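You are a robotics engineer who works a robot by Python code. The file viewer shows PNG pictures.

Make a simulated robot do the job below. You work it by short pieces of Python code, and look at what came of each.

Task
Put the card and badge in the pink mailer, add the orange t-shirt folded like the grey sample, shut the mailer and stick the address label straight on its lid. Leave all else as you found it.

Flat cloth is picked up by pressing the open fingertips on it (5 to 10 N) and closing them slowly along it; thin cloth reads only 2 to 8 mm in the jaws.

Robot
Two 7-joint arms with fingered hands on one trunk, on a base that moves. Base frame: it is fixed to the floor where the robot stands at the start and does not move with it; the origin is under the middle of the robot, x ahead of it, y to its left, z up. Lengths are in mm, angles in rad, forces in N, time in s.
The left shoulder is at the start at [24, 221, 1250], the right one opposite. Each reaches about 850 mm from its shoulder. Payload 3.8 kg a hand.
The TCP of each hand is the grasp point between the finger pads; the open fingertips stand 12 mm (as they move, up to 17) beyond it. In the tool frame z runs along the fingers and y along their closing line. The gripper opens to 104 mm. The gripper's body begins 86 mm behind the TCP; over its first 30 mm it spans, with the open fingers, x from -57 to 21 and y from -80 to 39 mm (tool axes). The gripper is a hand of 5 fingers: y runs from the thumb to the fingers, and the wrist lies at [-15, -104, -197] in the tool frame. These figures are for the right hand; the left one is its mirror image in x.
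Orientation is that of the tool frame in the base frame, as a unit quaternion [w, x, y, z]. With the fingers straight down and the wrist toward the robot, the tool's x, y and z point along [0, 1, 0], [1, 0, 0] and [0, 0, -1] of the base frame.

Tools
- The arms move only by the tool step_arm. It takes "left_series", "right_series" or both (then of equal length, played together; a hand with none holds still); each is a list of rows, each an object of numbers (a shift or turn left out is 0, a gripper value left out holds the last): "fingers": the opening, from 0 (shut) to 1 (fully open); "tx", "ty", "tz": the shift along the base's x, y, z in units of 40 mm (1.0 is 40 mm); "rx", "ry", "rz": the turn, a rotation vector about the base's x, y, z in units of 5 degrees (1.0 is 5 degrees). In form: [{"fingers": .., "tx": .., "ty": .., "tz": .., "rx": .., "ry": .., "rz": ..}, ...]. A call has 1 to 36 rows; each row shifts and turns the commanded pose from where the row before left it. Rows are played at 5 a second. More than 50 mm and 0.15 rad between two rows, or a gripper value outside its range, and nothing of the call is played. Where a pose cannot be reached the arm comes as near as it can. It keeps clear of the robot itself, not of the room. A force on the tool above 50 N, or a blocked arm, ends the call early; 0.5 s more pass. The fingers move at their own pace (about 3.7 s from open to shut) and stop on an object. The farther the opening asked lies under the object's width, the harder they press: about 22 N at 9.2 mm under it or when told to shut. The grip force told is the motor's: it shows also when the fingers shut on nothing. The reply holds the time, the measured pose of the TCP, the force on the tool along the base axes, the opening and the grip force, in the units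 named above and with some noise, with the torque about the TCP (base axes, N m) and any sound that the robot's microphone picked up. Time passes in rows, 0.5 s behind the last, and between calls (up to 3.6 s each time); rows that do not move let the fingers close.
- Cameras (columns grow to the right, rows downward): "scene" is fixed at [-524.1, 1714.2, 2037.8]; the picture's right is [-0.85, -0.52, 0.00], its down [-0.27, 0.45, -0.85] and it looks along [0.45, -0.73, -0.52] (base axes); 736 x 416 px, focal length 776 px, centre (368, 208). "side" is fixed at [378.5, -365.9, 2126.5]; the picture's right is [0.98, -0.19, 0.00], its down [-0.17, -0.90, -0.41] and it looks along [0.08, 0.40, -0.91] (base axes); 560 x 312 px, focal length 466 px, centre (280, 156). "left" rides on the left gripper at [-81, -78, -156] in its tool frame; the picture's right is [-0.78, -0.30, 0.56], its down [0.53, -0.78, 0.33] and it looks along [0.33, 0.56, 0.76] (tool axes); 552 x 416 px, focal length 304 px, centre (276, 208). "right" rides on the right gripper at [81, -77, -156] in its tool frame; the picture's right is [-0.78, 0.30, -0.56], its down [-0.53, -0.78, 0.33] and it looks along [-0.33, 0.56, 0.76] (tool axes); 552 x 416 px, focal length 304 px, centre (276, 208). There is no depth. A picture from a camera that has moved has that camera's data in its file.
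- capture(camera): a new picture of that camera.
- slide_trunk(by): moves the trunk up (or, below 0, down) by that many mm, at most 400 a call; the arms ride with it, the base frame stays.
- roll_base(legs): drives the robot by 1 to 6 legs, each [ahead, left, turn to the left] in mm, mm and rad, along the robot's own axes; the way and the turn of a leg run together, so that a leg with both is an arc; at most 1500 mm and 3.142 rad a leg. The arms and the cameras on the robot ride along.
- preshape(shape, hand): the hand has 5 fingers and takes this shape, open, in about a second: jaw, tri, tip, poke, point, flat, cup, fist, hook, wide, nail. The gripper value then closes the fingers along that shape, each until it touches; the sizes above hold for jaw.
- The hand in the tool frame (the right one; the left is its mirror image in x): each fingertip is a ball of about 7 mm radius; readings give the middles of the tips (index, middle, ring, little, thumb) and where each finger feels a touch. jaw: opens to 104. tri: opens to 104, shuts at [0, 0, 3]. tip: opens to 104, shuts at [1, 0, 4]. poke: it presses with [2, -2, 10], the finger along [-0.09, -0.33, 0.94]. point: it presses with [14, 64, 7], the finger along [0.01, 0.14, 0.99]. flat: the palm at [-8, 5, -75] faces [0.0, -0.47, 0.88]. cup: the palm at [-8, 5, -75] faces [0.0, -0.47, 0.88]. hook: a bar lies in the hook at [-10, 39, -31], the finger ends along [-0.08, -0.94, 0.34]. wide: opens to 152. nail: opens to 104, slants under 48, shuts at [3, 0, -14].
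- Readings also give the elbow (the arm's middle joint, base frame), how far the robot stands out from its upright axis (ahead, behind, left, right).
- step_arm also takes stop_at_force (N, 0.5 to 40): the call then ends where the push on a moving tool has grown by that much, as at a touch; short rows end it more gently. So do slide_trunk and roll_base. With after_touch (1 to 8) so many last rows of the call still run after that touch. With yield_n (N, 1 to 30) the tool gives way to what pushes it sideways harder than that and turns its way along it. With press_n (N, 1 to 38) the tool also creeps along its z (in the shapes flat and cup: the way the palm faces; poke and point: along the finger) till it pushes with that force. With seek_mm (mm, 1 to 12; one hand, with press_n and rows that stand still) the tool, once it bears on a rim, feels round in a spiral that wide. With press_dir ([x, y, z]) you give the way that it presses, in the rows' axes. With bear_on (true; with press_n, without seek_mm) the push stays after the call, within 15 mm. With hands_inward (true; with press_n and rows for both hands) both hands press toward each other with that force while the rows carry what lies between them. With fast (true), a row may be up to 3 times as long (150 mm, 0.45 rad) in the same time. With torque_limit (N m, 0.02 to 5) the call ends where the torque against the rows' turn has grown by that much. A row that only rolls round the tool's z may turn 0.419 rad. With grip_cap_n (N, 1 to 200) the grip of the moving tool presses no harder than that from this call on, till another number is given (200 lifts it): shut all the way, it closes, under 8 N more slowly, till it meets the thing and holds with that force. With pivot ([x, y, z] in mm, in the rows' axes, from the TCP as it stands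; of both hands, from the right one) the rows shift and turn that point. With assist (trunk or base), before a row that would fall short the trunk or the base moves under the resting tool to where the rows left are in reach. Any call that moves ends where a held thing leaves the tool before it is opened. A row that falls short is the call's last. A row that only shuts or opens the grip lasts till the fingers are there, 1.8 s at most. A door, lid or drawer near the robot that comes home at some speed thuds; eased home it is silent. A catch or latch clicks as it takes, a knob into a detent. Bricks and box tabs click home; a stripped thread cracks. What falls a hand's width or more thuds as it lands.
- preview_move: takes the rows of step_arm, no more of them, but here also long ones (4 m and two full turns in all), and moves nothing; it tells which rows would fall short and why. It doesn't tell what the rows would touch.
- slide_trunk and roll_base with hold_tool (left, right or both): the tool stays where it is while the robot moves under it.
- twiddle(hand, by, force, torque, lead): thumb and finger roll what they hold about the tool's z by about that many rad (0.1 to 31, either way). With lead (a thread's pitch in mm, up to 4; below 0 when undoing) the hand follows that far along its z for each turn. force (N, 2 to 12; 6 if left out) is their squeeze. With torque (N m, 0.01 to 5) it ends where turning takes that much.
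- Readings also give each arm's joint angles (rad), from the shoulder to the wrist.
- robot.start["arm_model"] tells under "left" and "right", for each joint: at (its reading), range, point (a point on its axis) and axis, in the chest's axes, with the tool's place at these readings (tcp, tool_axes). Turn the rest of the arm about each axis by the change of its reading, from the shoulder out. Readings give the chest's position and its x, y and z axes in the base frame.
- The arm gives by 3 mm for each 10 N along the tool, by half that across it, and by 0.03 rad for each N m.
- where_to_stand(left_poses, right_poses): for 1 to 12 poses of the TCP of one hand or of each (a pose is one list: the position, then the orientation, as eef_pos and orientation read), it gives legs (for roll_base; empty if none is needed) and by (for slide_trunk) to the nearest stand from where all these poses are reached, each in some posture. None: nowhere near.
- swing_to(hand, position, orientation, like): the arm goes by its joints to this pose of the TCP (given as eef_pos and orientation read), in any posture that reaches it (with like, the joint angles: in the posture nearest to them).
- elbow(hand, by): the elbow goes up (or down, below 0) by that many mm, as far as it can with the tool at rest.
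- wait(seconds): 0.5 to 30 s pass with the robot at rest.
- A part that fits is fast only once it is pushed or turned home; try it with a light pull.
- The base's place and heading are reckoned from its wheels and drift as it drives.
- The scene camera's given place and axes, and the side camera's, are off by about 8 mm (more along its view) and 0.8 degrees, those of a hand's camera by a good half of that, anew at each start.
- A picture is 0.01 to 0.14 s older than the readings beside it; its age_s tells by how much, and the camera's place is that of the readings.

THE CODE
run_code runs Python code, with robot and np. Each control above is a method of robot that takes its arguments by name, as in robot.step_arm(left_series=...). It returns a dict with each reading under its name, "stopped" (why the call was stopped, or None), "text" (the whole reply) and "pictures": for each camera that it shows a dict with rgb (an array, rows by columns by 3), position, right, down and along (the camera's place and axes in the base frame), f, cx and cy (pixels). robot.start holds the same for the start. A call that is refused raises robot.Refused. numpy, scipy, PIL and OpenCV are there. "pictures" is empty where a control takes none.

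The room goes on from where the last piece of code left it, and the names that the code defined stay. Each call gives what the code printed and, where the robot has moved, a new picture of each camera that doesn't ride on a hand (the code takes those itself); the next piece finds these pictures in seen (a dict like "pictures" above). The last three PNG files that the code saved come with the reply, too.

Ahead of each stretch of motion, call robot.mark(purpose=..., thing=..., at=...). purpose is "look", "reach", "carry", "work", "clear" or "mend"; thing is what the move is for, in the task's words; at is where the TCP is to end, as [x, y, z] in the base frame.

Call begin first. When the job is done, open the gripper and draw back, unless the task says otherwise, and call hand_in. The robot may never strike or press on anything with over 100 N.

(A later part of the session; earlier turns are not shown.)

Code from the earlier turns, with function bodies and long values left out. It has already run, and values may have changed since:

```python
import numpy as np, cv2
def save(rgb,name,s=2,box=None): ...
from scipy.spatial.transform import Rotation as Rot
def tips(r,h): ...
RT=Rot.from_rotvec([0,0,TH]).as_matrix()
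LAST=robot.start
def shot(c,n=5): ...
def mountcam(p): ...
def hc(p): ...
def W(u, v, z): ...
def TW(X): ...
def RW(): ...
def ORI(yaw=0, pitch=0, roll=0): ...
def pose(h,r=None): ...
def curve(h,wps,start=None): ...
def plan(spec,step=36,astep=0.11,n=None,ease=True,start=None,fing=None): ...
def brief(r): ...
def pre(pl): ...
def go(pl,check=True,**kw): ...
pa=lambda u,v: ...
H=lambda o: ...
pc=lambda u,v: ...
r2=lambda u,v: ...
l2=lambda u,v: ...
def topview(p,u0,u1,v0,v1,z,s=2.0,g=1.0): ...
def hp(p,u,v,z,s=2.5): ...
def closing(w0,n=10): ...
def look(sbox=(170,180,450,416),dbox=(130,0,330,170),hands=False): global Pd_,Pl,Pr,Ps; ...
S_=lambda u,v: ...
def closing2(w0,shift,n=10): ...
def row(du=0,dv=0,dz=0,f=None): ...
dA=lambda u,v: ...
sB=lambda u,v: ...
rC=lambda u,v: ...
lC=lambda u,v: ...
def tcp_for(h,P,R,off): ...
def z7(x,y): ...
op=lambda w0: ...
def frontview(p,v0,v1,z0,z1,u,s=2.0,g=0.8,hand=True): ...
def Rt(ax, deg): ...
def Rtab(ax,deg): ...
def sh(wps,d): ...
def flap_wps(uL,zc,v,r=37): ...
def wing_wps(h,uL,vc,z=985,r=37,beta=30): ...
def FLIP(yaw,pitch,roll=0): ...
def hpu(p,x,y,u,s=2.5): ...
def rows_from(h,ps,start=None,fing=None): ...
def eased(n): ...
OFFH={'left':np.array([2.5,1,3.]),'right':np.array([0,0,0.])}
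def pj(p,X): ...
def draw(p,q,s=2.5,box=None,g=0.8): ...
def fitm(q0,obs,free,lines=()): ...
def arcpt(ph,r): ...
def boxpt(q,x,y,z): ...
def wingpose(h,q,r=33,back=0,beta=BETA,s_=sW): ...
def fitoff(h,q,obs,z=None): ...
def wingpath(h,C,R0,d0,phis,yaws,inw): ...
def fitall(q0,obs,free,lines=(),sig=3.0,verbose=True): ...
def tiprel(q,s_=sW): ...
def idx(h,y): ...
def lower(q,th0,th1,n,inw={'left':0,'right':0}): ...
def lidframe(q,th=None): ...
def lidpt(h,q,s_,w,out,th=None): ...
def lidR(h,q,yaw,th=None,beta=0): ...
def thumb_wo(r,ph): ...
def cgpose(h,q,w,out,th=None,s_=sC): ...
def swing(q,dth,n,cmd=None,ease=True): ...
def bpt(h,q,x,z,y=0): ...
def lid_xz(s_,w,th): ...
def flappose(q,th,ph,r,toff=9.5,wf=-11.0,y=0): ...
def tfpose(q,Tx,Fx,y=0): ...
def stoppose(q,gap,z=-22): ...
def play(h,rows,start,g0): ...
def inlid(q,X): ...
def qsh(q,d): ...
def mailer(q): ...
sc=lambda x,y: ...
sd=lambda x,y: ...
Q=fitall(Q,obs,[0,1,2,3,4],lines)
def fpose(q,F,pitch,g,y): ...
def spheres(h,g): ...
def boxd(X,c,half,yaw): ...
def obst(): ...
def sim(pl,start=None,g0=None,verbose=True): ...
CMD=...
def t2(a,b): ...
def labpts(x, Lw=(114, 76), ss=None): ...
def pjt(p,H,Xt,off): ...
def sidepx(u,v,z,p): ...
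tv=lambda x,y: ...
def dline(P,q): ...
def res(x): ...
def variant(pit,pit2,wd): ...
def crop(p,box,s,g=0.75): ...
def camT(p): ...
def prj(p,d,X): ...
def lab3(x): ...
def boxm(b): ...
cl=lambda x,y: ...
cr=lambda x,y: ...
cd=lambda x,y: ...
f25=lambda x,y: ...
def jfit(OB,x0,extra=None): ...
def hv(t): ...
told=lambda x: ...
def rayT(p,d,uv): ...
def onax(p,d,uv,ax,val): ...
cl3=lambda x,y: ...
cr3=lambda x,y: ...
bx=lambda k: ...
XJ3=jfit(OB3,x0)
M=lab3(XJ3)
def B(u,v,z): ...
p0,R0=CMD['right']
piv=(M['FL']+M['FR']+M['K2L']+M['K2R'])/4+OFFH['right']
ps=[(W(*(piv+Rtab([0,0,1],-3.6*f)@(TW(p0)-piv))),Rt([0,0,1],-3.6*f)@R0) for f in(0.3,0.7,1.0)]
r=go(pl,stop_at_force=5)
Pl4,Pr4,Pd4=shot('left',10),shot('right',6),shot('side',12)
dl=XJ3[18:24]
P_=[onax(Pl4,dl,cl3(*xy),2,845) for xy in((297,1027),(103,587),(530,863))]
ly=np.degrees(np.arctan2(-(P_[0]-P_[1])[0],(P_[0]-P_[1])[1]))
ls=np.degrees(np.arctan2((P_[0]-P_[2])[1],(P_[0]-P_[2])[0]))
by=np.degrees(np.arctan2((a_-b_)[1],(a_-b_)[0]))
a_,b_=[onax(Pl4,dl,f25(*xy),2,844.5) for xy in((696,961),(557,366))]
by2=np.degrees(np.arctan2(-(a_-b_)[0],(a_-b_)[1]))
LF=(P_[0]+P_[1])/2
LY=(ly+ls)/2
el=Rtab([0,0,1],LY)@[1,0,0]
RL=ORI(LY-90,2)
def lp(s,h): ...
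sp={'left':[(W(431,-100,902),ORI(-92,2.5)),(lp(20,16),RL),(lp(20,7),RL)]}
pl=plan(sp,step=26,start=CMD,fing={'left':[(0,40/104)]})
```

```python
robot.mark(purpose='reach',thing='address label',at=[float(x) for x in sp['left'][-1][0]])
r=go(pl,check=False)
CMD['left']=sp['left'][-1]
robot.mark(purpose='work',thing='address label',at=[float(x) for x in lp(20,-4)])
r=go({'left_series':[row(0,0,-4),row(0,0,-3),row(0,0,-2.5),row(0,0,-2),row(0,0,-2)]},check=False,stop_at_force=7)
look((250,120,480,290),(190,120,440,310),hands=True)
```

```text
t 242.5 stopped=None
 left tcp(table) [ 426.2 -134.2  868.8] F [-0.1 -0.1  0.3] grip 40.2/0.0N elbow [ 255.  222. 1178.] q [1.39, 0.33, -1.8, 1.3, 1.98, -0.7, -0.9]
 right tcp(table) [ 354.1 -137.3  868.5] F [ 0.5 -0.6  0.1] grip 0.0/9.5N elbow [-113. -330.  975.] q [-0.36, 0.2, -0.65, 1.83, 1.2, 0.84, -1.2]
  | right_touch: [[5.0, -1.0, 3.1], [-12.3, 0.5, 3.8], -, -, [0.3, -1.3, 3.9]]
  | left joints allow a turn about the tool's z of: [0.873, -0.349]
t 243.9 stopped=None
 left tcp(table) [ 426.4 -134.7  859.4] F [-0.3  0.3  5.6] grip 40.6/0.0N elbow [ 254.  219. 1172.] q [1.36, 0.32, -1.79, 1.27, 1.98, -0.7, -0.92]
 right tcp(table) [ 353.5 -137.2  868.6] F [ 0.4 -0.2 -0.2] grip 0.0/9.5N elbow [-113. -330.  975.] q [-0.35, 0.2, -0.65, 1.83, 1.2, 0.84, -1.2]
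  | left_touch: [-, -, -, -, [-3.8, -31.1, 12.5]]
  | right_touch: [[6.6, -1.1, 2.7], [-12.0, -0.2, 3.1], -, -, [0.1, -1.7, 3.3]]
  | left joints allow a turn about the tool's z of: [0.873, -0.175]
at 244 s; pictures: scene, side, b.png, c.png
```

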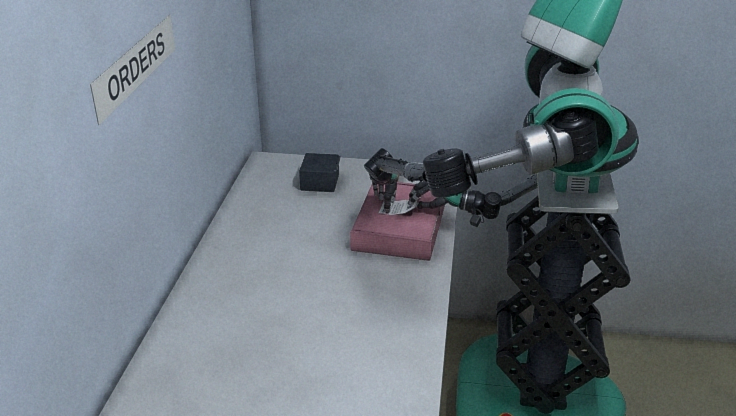

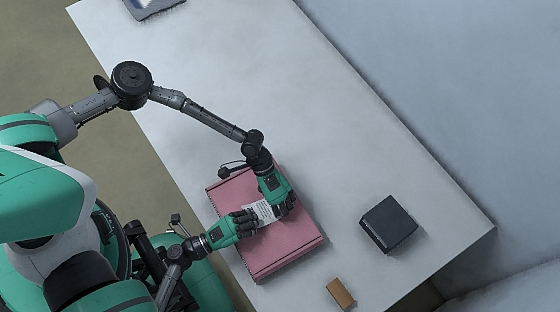

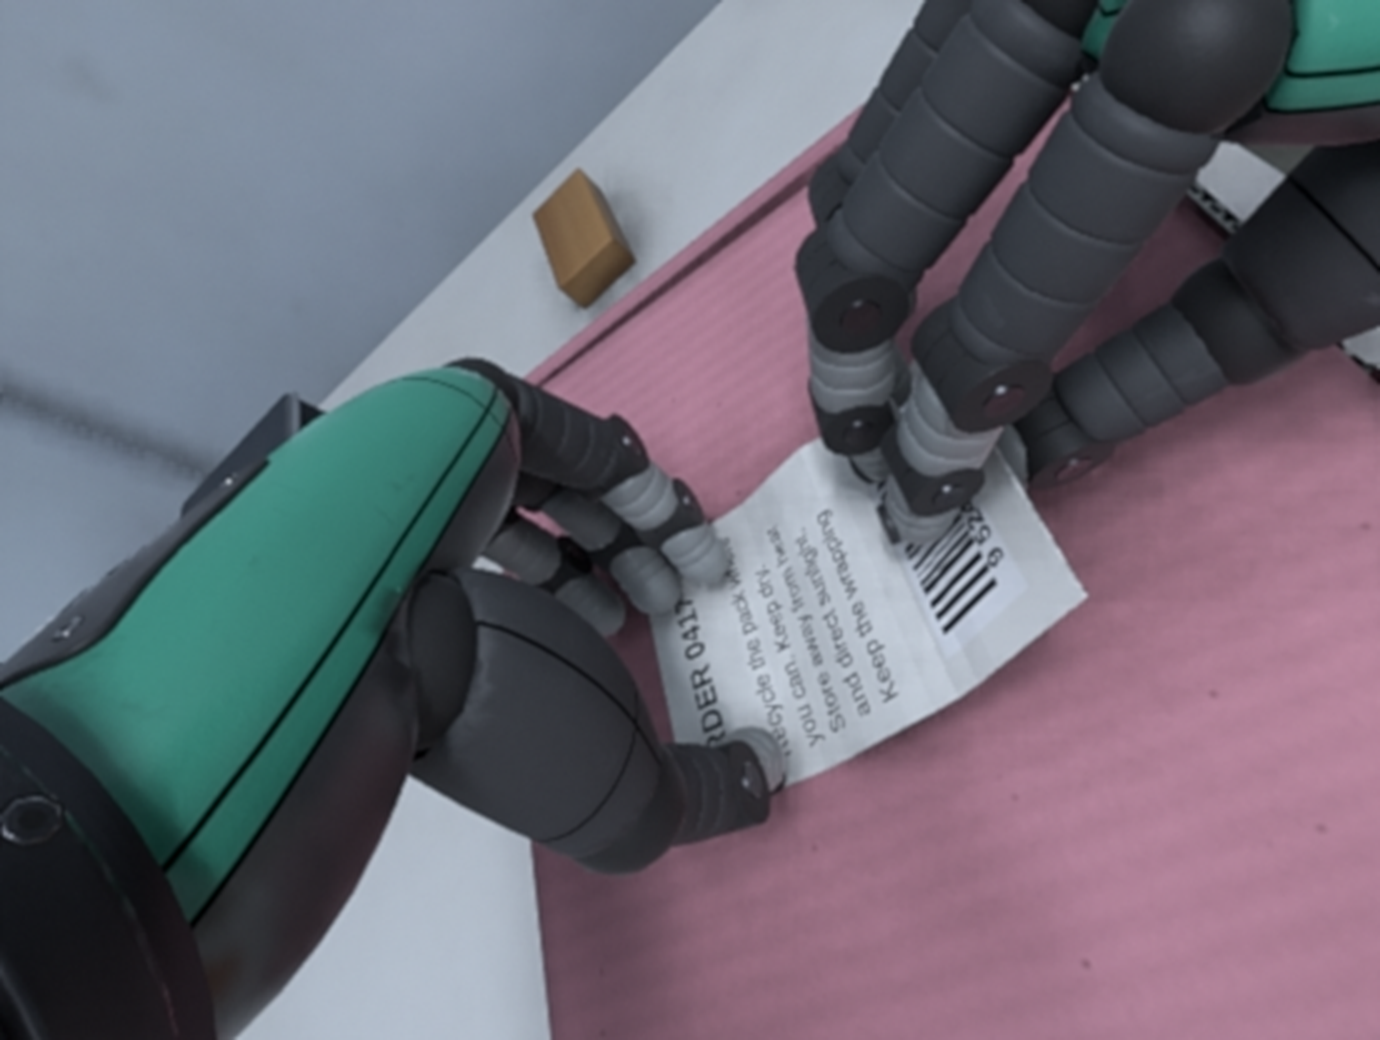

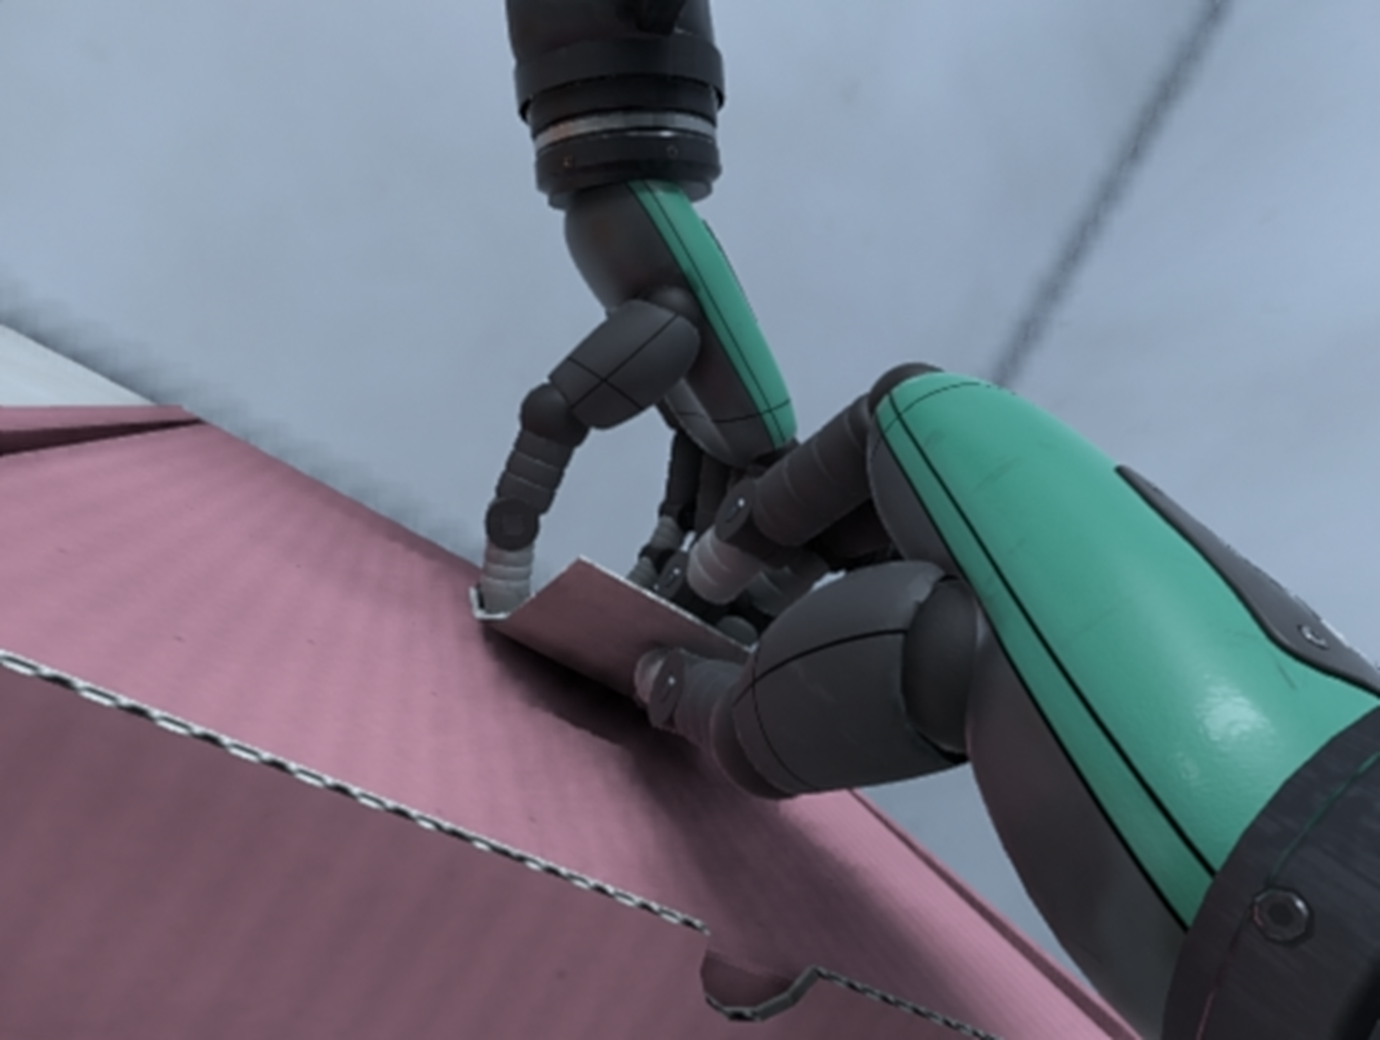

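```python
pL=CMD['left'][0]+[0,0,-13.5]; RL0=CMD['left'][1]; CMD['left']=(pL,RL0)
th=pL+RL0@np.array([0,-28,10.0]); psL=[]
for f in(0.35,0.7,1.0):
    Rn=ORI(LY-90,2-4.0*f); psL.append((th-Rn@np.array([0,-28,10.0]),Rn))
p0,R0=CMD['right']; c0=TW(p0)
offs=[(0,0,0.5),(0,0,2),(-3,0,3),(-9,0,3.5),(-15,0,4),(-21,0,4.5),(-27,0,6),(-31,-2,9)]
psR=[(W(*(c0+o)),ORI(-6.7+0.5*i,58-0.4*i,0) if False else Rt([0,1,0],0.4*i)@R0) for i,o in enumerate(offs)]
rl=rows_from('left',psL,start=CMD['left']); rr=rows_from('right',psR,start=CMD['right'],fing={0:16})
pl={'left_series':rl+[{}]*(len(rr)-len(rl)),'right_series':rr}
sim(pl,start=CMD)
away={'right':[(W(322,-175,905),ORI(2,47)),(W(335,-270,950),ORI(12,33))]}
p2=plan(away,step=30,start={'right':psR[-1]})
ok=pre({'right_series':rr+p2['right_series']})
if ok:
    robot.mark(purpose='clear',thing='address label',at=[float(x) for x in psR[-1][0]])
    r=go(pl,stop_at_force=7)
    if r and not r['stopped']: CMD={'left':psL[-1],'right':psR[-1]}
    look((250,120,480,290),(190,120,440,310),hands=True)
```

```text
0 | l [426.0, -136.0, 856.0] g 41 mailer -6(#0) | r [355.0, -138.0, 870.0] g  6 mailer -4(#13) | hh 45
 1 | l [426.0, -136.0, 855.0] g 41 mailer -7(#0) | r [355.0, -138.0, 871.0] g 11 mailer -4(#13) | hh 42
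 2 | l [426.0, -136.0, 855.0] g 41 mailer -9(#0) | r [352.0, -138.0, 872.0] g 16 mailer -3(#13) | hh 44
 3 | l [426.0, -136.0, 855.0] g 41 mailer -9(#0) | r [346.0, -138.0, 873.0] g 16 mailer -2(#13) | hh 49
 4 | l [426.0, -136.0, 855.0] g 41 mailer -9(#0) | r [340.0, -138.0, 873.0] g 16 mailer -2(#13) | hh 54
 5 | l [426.0, -136.0, 855.0] g 41 mailer -9(#0) | r [334.0, -138.0, 874.0] g 16 mailer -1(#13) | hh 60
 6 | l [426.0, -136.0, 855.0] g 41 mailer -9(#0) | r [328.0, -138.0, 875.0] g 16 mailer 1(#13) | hh 65
 7 | l [426.0, -136.0, 855.0] g 41 mailer -9(#0) | r [324.0, -140.0, 878.0] g 16 mailer 4(#13) | hh 69
PREVIEW every row is in reach
PREVIEW every row is in reach
t 246.0 stopped=stopped in row 7 (right hand): the force on the tool changed by as much as was asked; the commanded pose now lies on the row's line, as far along as the tool got
 left tcp(table) [ 425.8 -137.8  860. ] F [ 0.2 -0.1  1.4] grip 40.2/0.0N elbow [ 259.  206. 1182.] q [1.41, 0.28, -1.84, 1.26, 1.97, -0.72, -0.87]
 right tcp(table) [ 339.  -138.2  871.5] F [ 1.  -0.4 -0.7] grip 16.1/0.0N elbow [-128. -331.  980.] q [-0.41, 0.21, -0.64, 1.88, 1.21, 0.83, -1.24]
  | left_touch: [[-10.1, 30.6, 12.3], -, -, -, -]
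  | right_touch: [-, -, -, -, [-0.4, -11.6, 5.5]]
  | left joints allow a turn about the tool's z of: [0.873, -0.349]
  | right joints allow a turn about the tool's z of: [0.175, -0.698]
  | stopped in row 7 (right hand): the force on the tool changed by as much as was asked; the commanded pose now lies on the row's line, as far along as the tool got
at 246 s; pictures: scene, side, b.png, c.png
```

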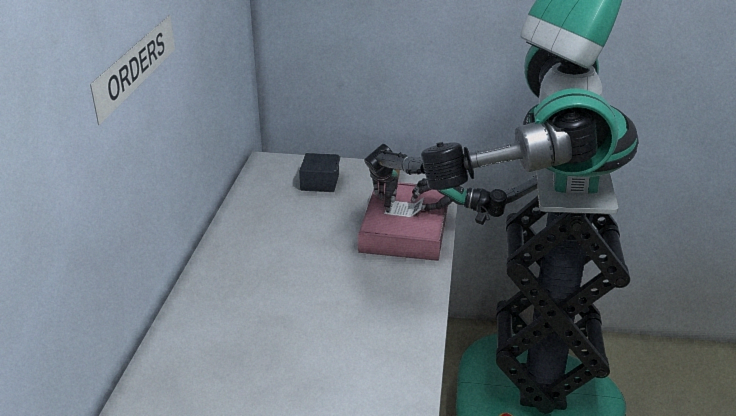

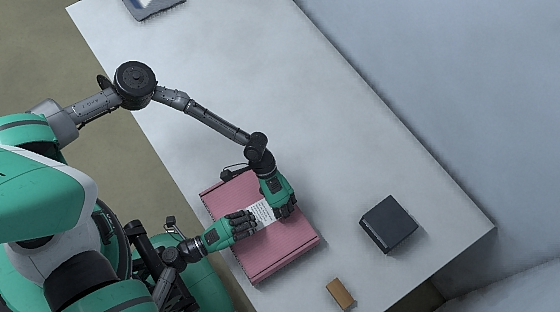

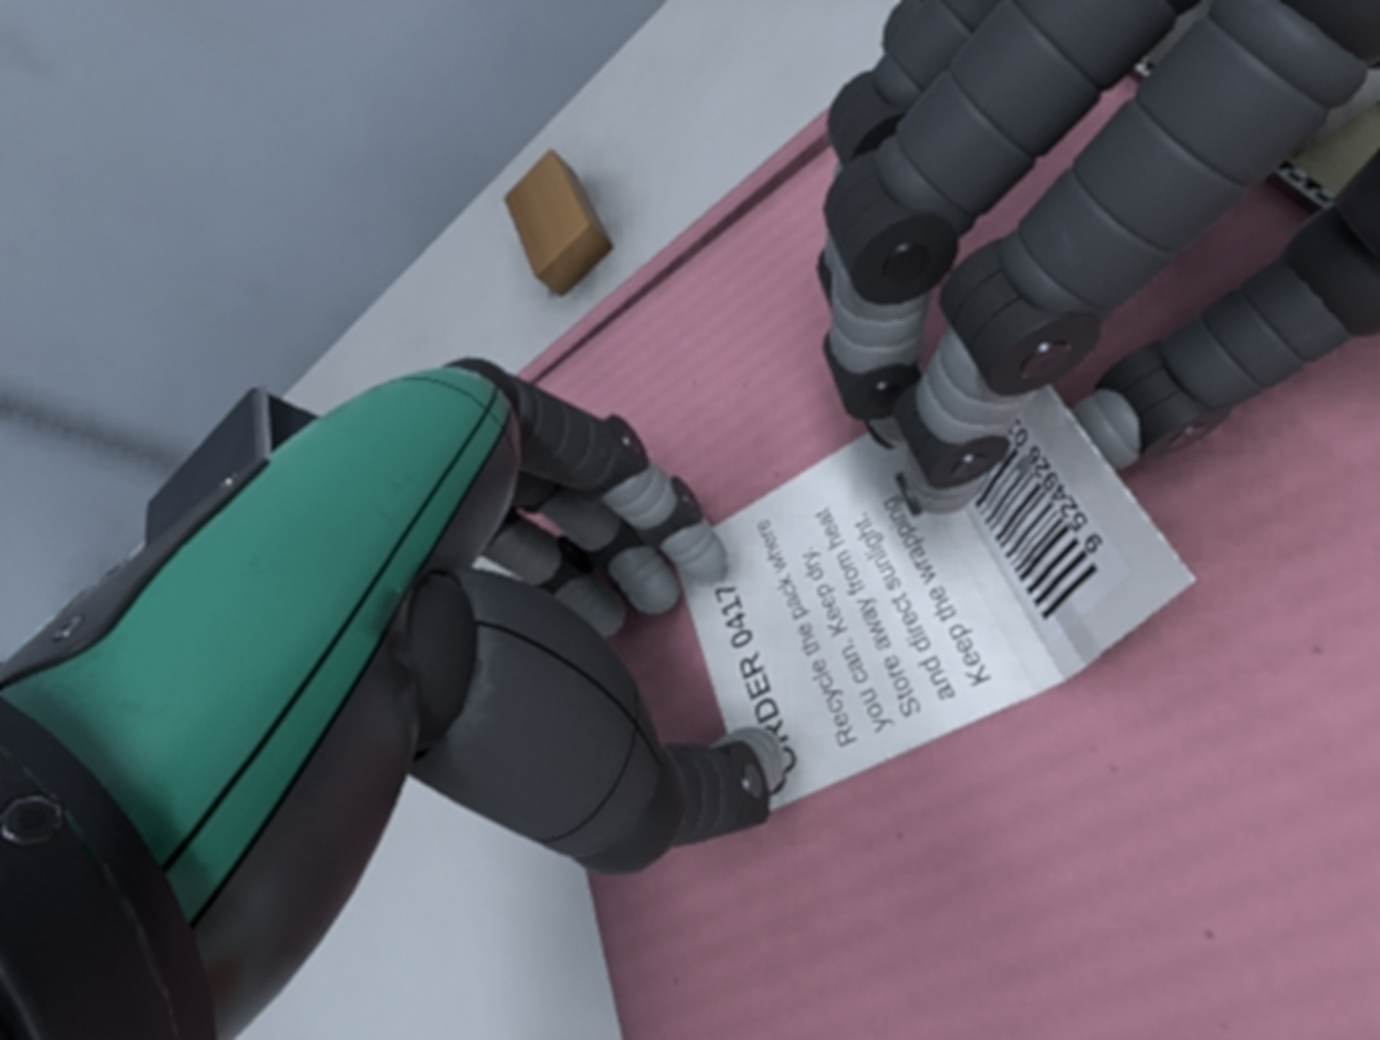

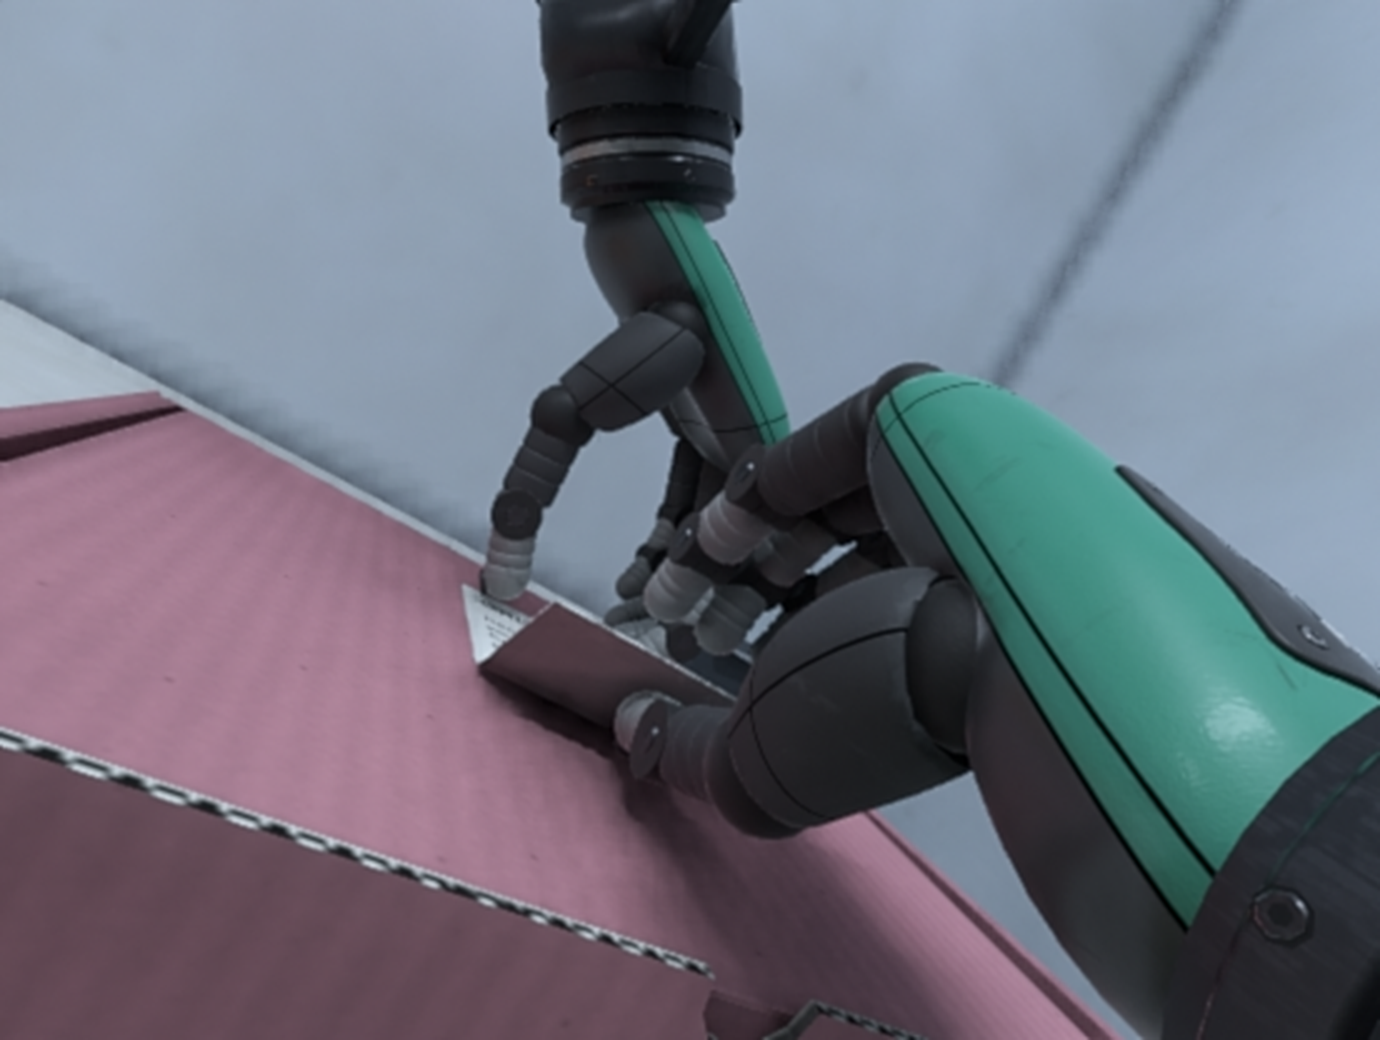

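```python
Pl5,Pr5,Pd5=shot('left',10),shot('right',10),shot('side',10); H5=pose('right'); HL5=pose('left')
crop(Pl5,(370,130,520,290),7).save('a.png'); crop(Pr5,(175,220,330,340),8,0.6).save('b.png'); topview(Pd5,220,530,-320,40,845,s=3.2,g=0.8).save('c.png')
print(LAST['right_fingertips'],LAST['right_touch'],LAST['right_moment'],LAST['left_fingertips'])
print([TW(t).round(1).tolist() for t in tips(LAST,'right')])
print([TW(t).round(1).tolist() for t in tips(LAST,'left')])
for h in('left','right'):
    Rh=RW().T@pose(h)[1]; print(h,'y axis pitch',np.degrees(np.arcsin(Rh[2,1])).round(1),'x axis tilt',np.degrees(np.arcsin(Rh[2,0])).round(1))
```

```text
[[5.2, 14.9, 4.3], [-11.0, 14.9, 4.0], [-27.9, 14.5, -0.4], [-42.5, 16.2, -11.5], [0.1, -18.9, 2.9]] [None, None, None, None, [-0.4, -11.6, 5.5]] [0.02, -0.03, 0.06] [[-5.8, 28.3, 3.3], [10.9, 28.0, 3.4], [28.0, 27.6, 0.9], [42.3, 29.8, -12.9], [-0.3, -28.4, 2.9]]
[[351.3, -134.8, 881.7], [349.2, -150.8, 881.2], [343.5, -167.3, 882.6], [333.6, -181.2, 889.6], [331.0, -136.5, 854.2]]
[[419.5, -165.9, 856.1], [436.2, -165.9, 855.9], [453.3, -165.8, 858.4], [467.6, -168.6, 872.1], [426.0, -109.3, 857.8]]
left y axis pitch -1.3 x axis tilt -0.2
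right y axis pitch 56.1 x axis tilt 2.4
at 246 s; pictures: a.png, b.png, c.png
```

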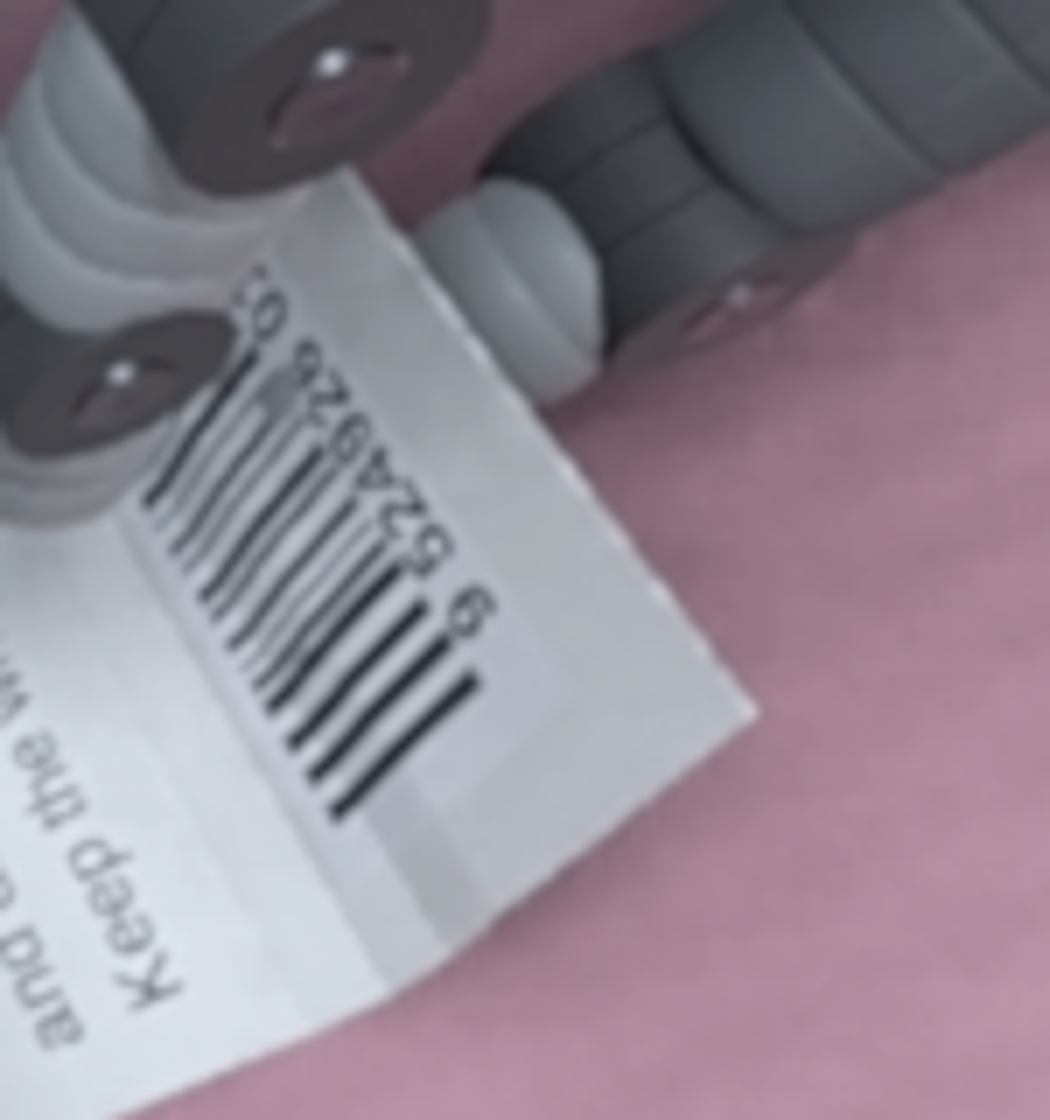

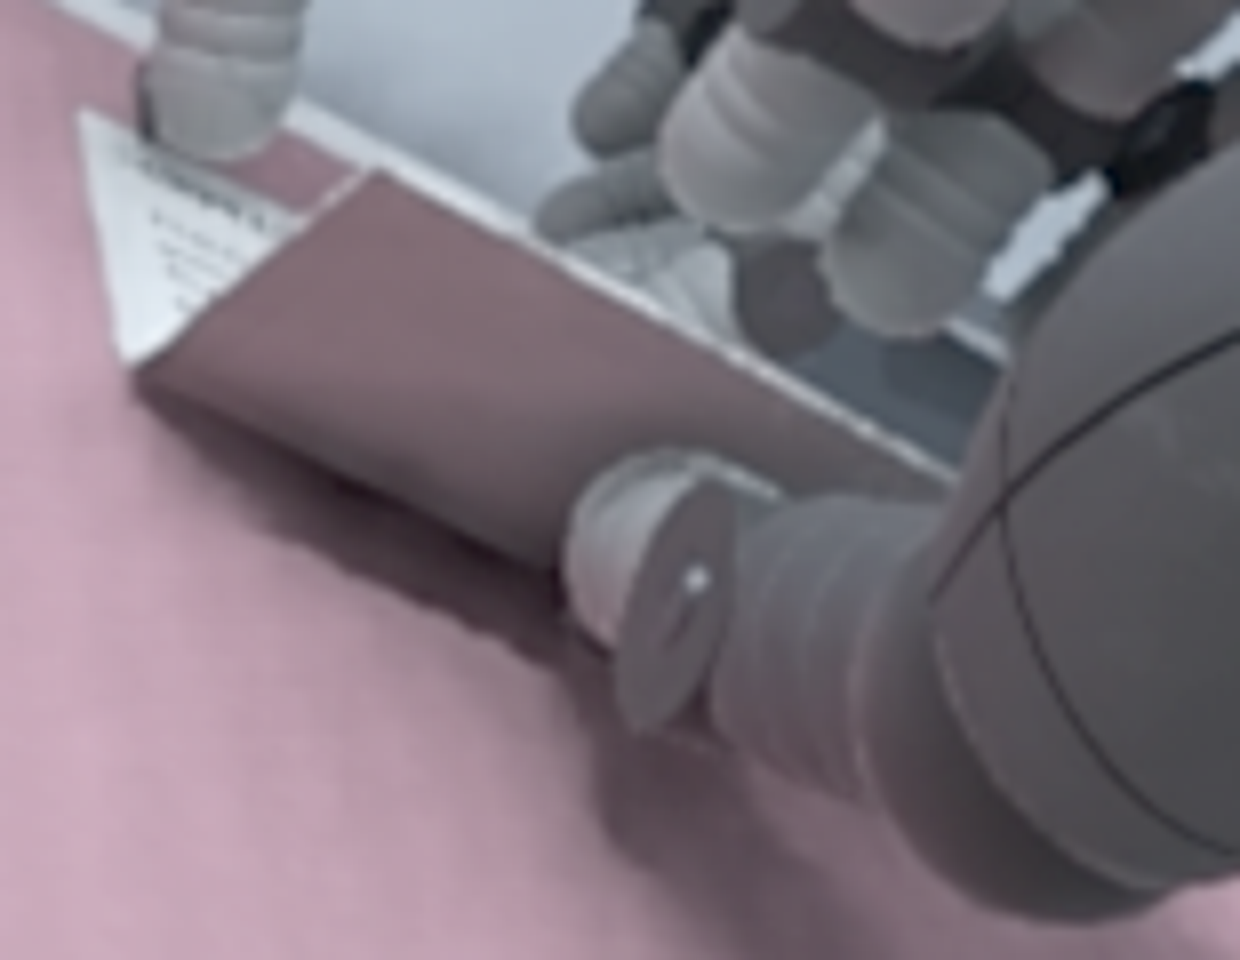

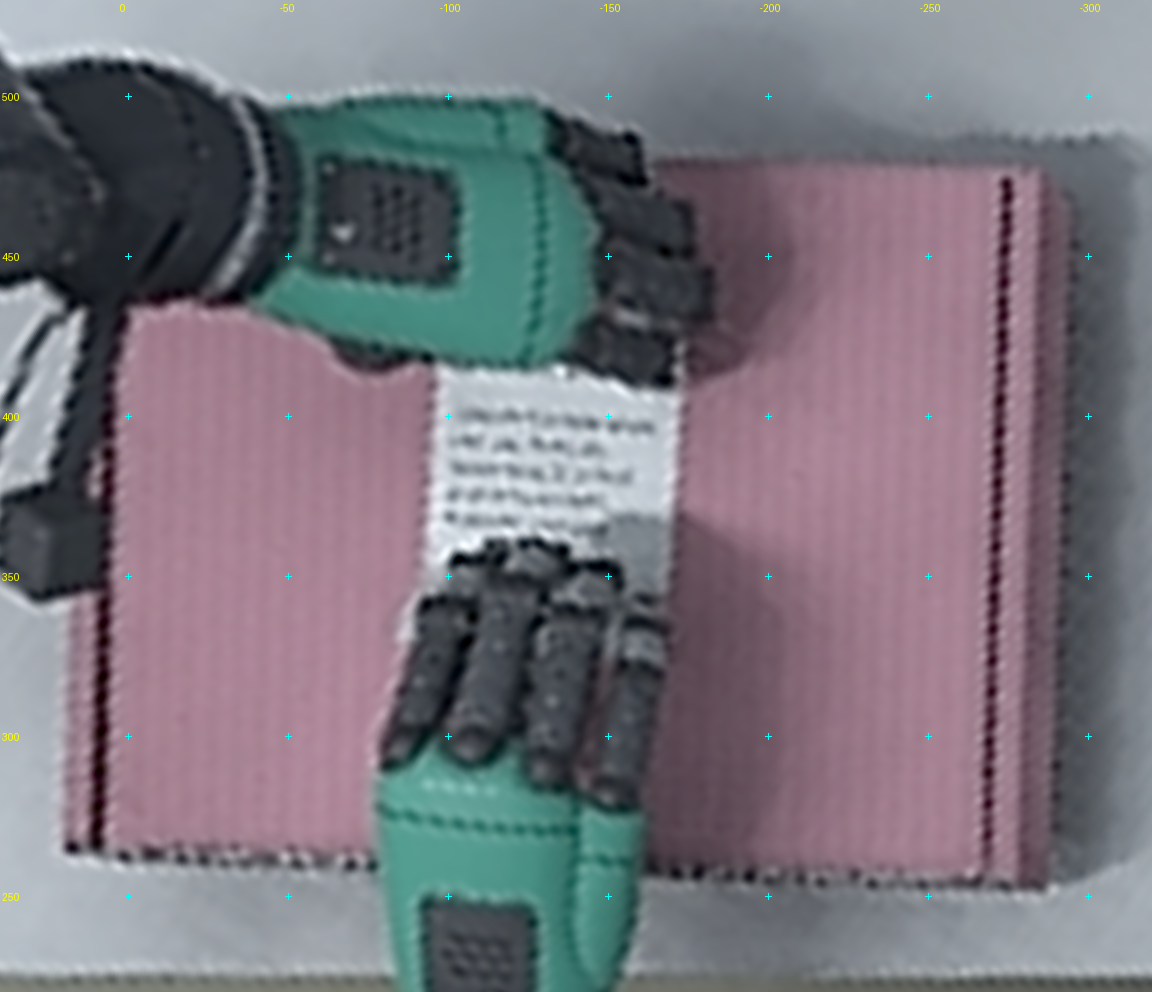

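```python
cl5=lambda x,y:(370+x/7,130+y/7); cr5=lambda x,y:(175+x/8,220+y/8)
tv5=lambda x,y:tuple(sidepx(530-y/3.2,40-x/3.2,845,Pd5))
OB5={'left':(Pl5,[('NL',cl5(761,714)),('NR',cl5(348,168)),('K1L',cl5(420,985)),('L',f25(775,805)),('L',f25(900,756)),('R',f25(718,523)),('R',f25(865,435)),('F',f25(685,595)),('F',f25(727,728)),('back',f25(590,885)),('back',f25(622,1035)),('front',f25(1142,67)),('front',f25(1320,198)),('sR',f25(540,378)),('sR',f25(825,152))]),
     'right':(Pr5,[('NL',cr5(372,165)),('FL',cr5(80,106)),('K1L',cr5(130,372)),('N',cr5(950,478)),('F',cr5(295,212)),('bL',f25(158,392)),('back',f25(470,562)),('front',f25(0,738)),('front',f25(710,972)),('front',f25(920,1036))]),
     'side':(Pd5,[('R',tv5(683,400)),('R',tv5(674,560)),('L',tv5(436,380)),('L',tv5(427,540)),('fL',tv5(63,855)),('bR',tv5(1040,170)),('fR',tv5(1018,890)),('back',tv5(700,158)),('sL',tv5(97,840)),('sL',tv5(108,480)),('sR',tv5(1008,185)),('sR',tv5(986,860))])}
x0=XJ3.copy(); x0[:8]=[322,-130,868,-2,0,40,0,0]; x0[12:15]=[481,-140,-2]
XJ5=jfit(OB5,x0); M5=lab3(XJ5)
for k in('NL','NR','K1L','K1R','FL','FR'): print(k,M5[k].round(1),((M5[k]-boxpt(XJ5[12:15],0,0,844.5))@Rtab([0,0,1],XJ5[14])).round(1))
def tri2(a,b):
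    o1,d1=rayT(Pl5,XJ5[18:24],a); o2,d2=rayT(Pr5,XJ5[24:30],b); t=np.linalg.lstsq(np.c_[d1,-d2],o2-o1,rcond=None)[0]
    return ((o1+d1*t[0]+o2+d2*t[1])/2).round(1),np.linalg.norm(o1+d1*t[0]-o2-d2*t[1]).round(1)
print('IP dot',tri2(cl5(738,293),cr5(697,578)))
oc=camT(Pr5)[0]; Rd=Rot.from_rotvec(np.radians(XJ5[27:30])).as_matrix()
w_=lambda X:(oc-XJ5[24:27]+Rd@(TW(X)-oc))
print('thumb centre (world)',w_(tips(LAST,'right')[4]),'tcp',w_(H5[0]))
# spot on the label's top
o,v=rayT(Pl5,XJ5[18:24],cl5(283,388)); n=np.cross(M5['NR']-M5['NL'],M5['K1L']-M5['NL']); sp_=o+v*((M5['NL']-o)@n)/(v@n); e=(M5['K1L']-M5['NL']); e/=np.linalg.norm(e); print('spot',sp_,'from near edge',(sp_-M5['NL'])@e)
```

```text
label [ 326.1 -129.6  868.    -3.6    0.8   45.6   -6.4    4.1   36.    38.1   41.2   76.3] sd [1.2 0.8 1.2 0.4 0.4 0.9 4.2 3.9]
box [ 482.2 -136.4   -2.   225.1  148.9  139.3] cams [-3.4 -6.3  2.5 -0.5  1.6 -0.3 -2.7 -4.   3.8  0.3 -0.8  0.9]
res [  1.2   3.6 -65.6 -88.2  -0.3  -0.7   0.4  -7.5   0.9   2.4  -0.6   0.4  -0.2  -0.1  -0.4   0.5   1.   -1.   -0.2   0.1   0.8  -1.    0.3  -0.1  -0.5  -0.7
  -1.6   0.7   2.    0.    1.1  -0.9   0.7   0.6   0.   -0.2  -0.2   0.4   0.1   0.2  -0.3  -0.6  -0.1   0.3   0.5   0.6   0.4  -0.6  -0.    0.7   0.3  -0.1
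   1.7  -1.1  -0.2  -0.7  -1.3   0.5  -0.8   2.4  -0.4  -0.5  -0.8   0.8   0.4  -1.1   1.3]
NL [328.5 -91.5 868.5] [-155.1   39.5   24. ]
NR [ 323.8 -167.7  867.5] [-157.2  -36.8   23. ]
K1L [353.7 -92.7 842.8] [-129.9   39.1   -1.7]
K1R [ 348.9 -168.9  841.7] [-132.   -37.2   -2.8]
FL [432.5 -97.7 844.1] [-50.9  37.   -0.4]
FR [ 427.8 -173.9  843.1] [-53.  -39.4  -1.4]
IP dot (array([ 310.9, -119.1,  857.9]), np.float64(2.1))
thumb centre (world) [ 335.7 -129.8  852.1] tcp [ 343.4 -131.5  869.5]
spot [ 337.2 -132.8  856.5] from near edge 16.0371231590776
at 246 s; pictures: none, as the robot has not moved
```

```python
Q[:3]=[481,-137,-2.1]
LF=np.array([429.5,-134.5,844]); LY=-3.0; el=Rtab([0,0,1],LY)@[1,0,0]
RLp=ORI(LY-90,0.3)
def lq(s,z): return W(*np.r_[(LF-el*s)[:2]+OFFH['left'][:2],z])
CMD={'left':pose('left'),'right':pose('right')}
psL=[(W(*(TW(CMD['left'][0])+[-3,0,5])),ORI(LY-89,-0.5)),(lq(17,867),RLp),(lq(23,864),RLp),(lq(24,860),RLp),(lq(24,856),RLp),(lq(24,853),RLp),(lq(24,851),RLp)]
plL={'left_series':rows_from('left',psL,start=CMD['left'])+[{},{}]}
p0,R0=CMD['right']; tl=np.array([0,-17.5,3.0]); c0=TW(p0+R0@tl); axy=Rtab([0,0,1],-3)@[0,1,0]
steps=[(3,0,0.7),(8,0,1.8),(13,0.5,2.8),(17,2,3.5),(20,5,4),(22,8.5,4),(24,12,4),(25,15.5,4),(26,19,4.5),(27,23,5),(27,27,6),(27,31,8)]
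psR=[]
for dp,bk,up in steps:
    Rn=Rt(axy,dp)@R0; psR.append((W(*(c0-el*bk+[0,0,up]))-Rn@tl,Rn))
plR={'right_series':rows_from('right',psR,start=CMD['right'])}
st=sim(plL,start=CMD); sim(plR,start=st); pre(plL); pre(plR)
# where the mailer stood at the start
p_=dict(robot.start['pictures']['side']); p_['cam']='side'; p_['st']=0
topview(p_,200,600,-380,80,845,s=2.4,g=0.8).save('a.png')
```

```text
0 | l [423.0, -138.0, 865.0] g 40 mailer 3(#0) | r [339.0, -138.0, 872.0] g 16 mailer -3(#13) | hh 55
 1 | l [414.0, -138.0, 867.0] g 40 mailer 5(#0) | r [339.0, -138.0, 872.0] g 16 mailer -3(#13) | hh 46
 2 | l [408.0, -137.0, 864.0] g 40 mailer 2(#0) | r [339.0, -138.0, 872.0] g 16 mailer -3(#13) | hh 40
 3 | l [407.0, -137.0, 860.0] g 40 mailer -2(#0) | r [339.0, -138.0, 872.0] g 16 mailer -3(#13) | hh 38
 4 | l [407.0, -137.0, 856.0] g 40 mailer -6(#0) | r [339.0, -138.0, 872.0] g 16 mailer -3(#13) | hh 37
 5 | l [407.0, -137.0, 853.0] g 40 mailer -9(#0) | r [339.0, -138.0, 872.0] g 16 mailer -3(#13) | hh 37
 6 | l [407.0, -137.0, 851.0] g 40 mailer -11(#0) | r [339.0, -138.0, 872.0] g 16 mailer -3(#13) | hh 36
 7 | l [407.0, -137.0, 851.0] g 40 mailer -11(#0) | r [339.0, -138.0, 872.0] g 16 mailer -3(#13) | hh 36
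 8 | l [407.0, -137.0, 851.0] g 40 mailer -11(#0) | r [339.0, -138.0, 872.0] g 16 mailer -3(#13) | hh 36
 0 | l [407.0, -137.0, 851.0] g 40 mailer -11(#0) | r [340.0, -138.0, 872.0] g 16 mailer -0(#13) | hh 33
 1 | l [407.0, -137.0, 851.0] g 40 mailer -11(#0) | r [341.0, -138.0, 872.0] g 16 mailer 4(#13) | hh 28
 2 | l [407.0, -137.0, 851.0] g 40 mailer -11(#0) | r [342.0, -138.0, 872.0] g 16 mailer 7(#12) | hh 24
 3 | l [407.0, -137.0, 851.0] g 40 mailer -11(#0) | r [341.0, -138.0, 872.0] g 16 mailer 7(#12) | hh 23
 4 | l [407.0, -137.0, 851.0] g 40 mailer -11(#0) | r [339.0, -138.0, 872.0] g 16 mailer 8(#12) | hh 23
 5 | l [407.0, -137.0, 851.0] g 40 mailer -11(#0) | r [336.0, -138.0, 872.0] g 16 mailer 8(#12) | hh 25
 6 | l [407.0, -137.0, 851.0] g 40 mailer -11(#0) | r [333.0, -138.0, 871.0] g 16 mailer 7(#12) | hh 27
 7 | l [407.0, -137.0, 851.0] g 40 mailer -11(#0) | r [330.0, -138.0, 871.0] g 16 mailer 7(#12) | hh 30
 8 | l [407.0, -137.0, 851.0] g 40 mailer -11(#0) | r [326.0, -138.0, 871.0] g 16 mailer 8(#12) | hh 32
 9 | l [407.0, -137.0, 851.0] g 40 mailer -11(#0) | r [323.0, -137.0, 871.0] g 16 mailer 8(#12) | hh 35
10 | l [407.0, -137.0, 851.0] g 40 mailer -11(#0) | r [319.0, -137.0, 872.0] g 16 mailer 9(#12) | hh 39
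11 | l [407.0, -137.0, 851.0] g 40 mailer -11(#0) | r [315.0, -137.0, 874.0] g 16 mailer 11(#12) | hh 42
PREVIEW every row is in reach
PREVIEW every row is in reach
at 246 s; pictures: scene, side, a.png
```

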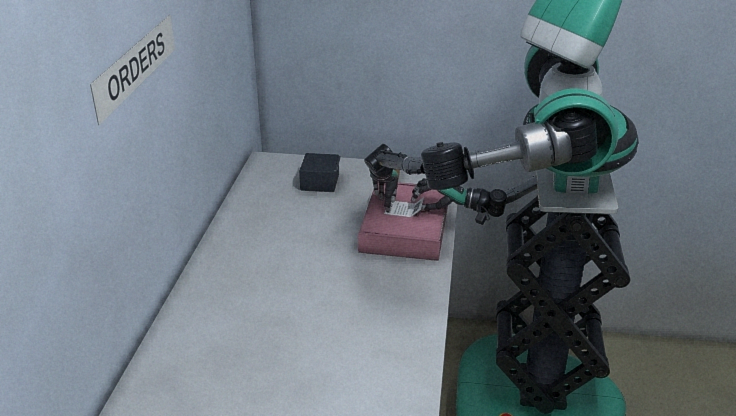

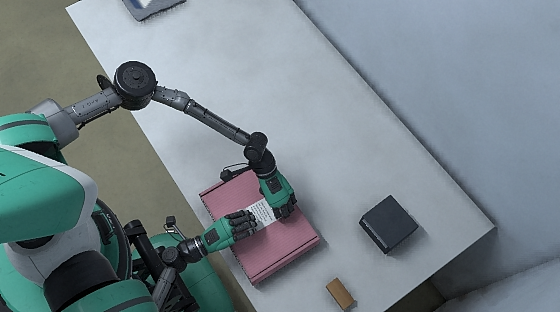

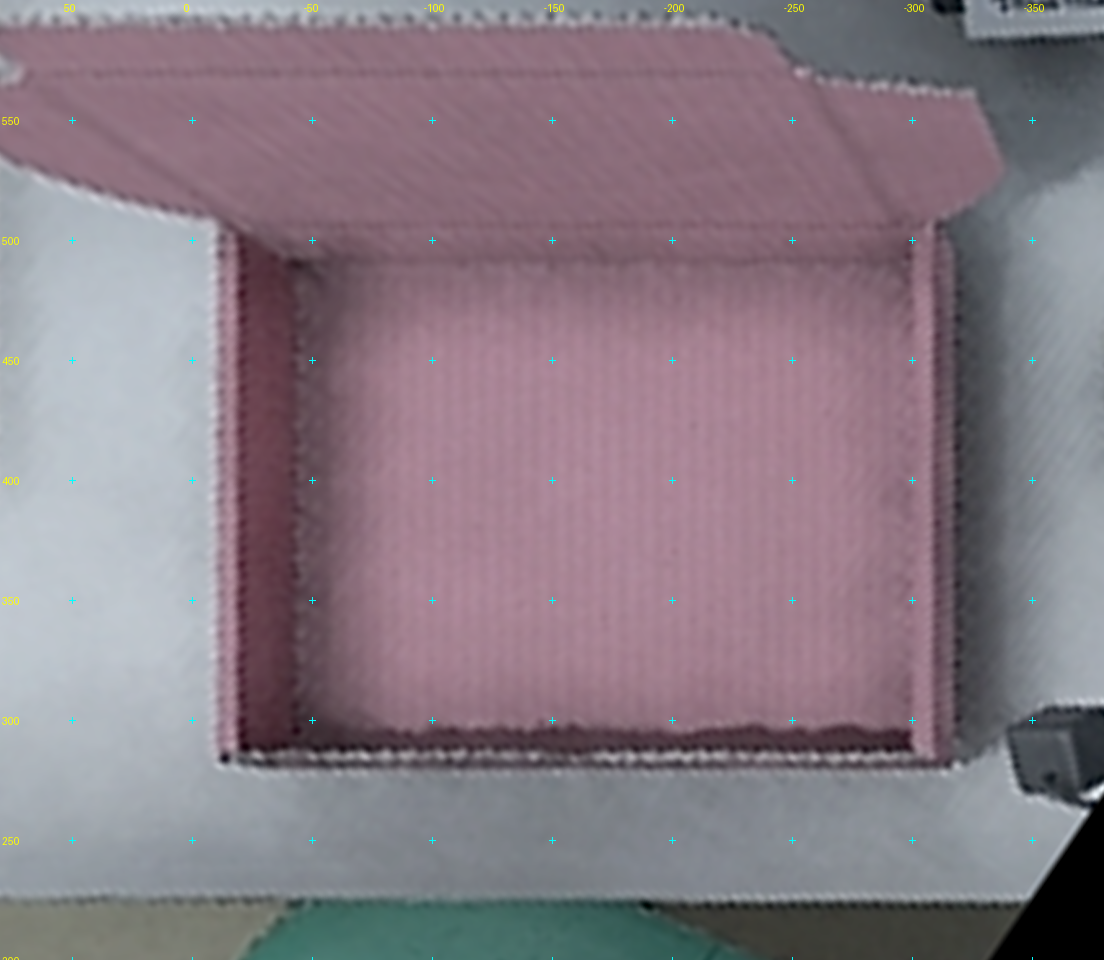

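```python
robot.mark(purpose='work',thing='address label',at=[float(x) for x in psL[-1][0]])
r=go(plL,stop_at_force=20)
if r and not r['stopped']: CMD['left']=psL[-1]
look((250,120,480,290),(190,120,440,310),hands=True)
```

```text
PREVIEW every row is in reach
t 248.6 stopped=None
 left tcp(table) [ 408.1 -138.   857.9] F [-0.6  1.  13.2] grip 38.8/2.0N elbow [ 256.  218. 1179.] q [1.4, 0.32, -1.84, 1.34, 1.95, -0.69, -0.87]
 right tcp(table) [ 338.5 -136.9  871.5] F [ 1.6 -0.9 -1.1] grip 18.2/0.1N elbow [-129. -330.  980.] q [-0.41, 0.2, -0.64, 1.89, 1.22, 0.82, -1.25]
  | left_mean force: [-1.8, 0.67, 13.74]
  | left_touch: [[-9.9, 25.8, 12.6], [11.0, 23.0, 10.8], -, -, [-4.7, -26.9, 10.9]]
  | right_mean force: [1.87, -0.45, -1.17]
  | right_touch: [-, -, -, -, [0.4, -10.5, 3.5]]
  | left joints allow a turn about the tool's z of: [1.047, -0.175]
at 249 s; pictures: scene, side, b.png, c.png
```

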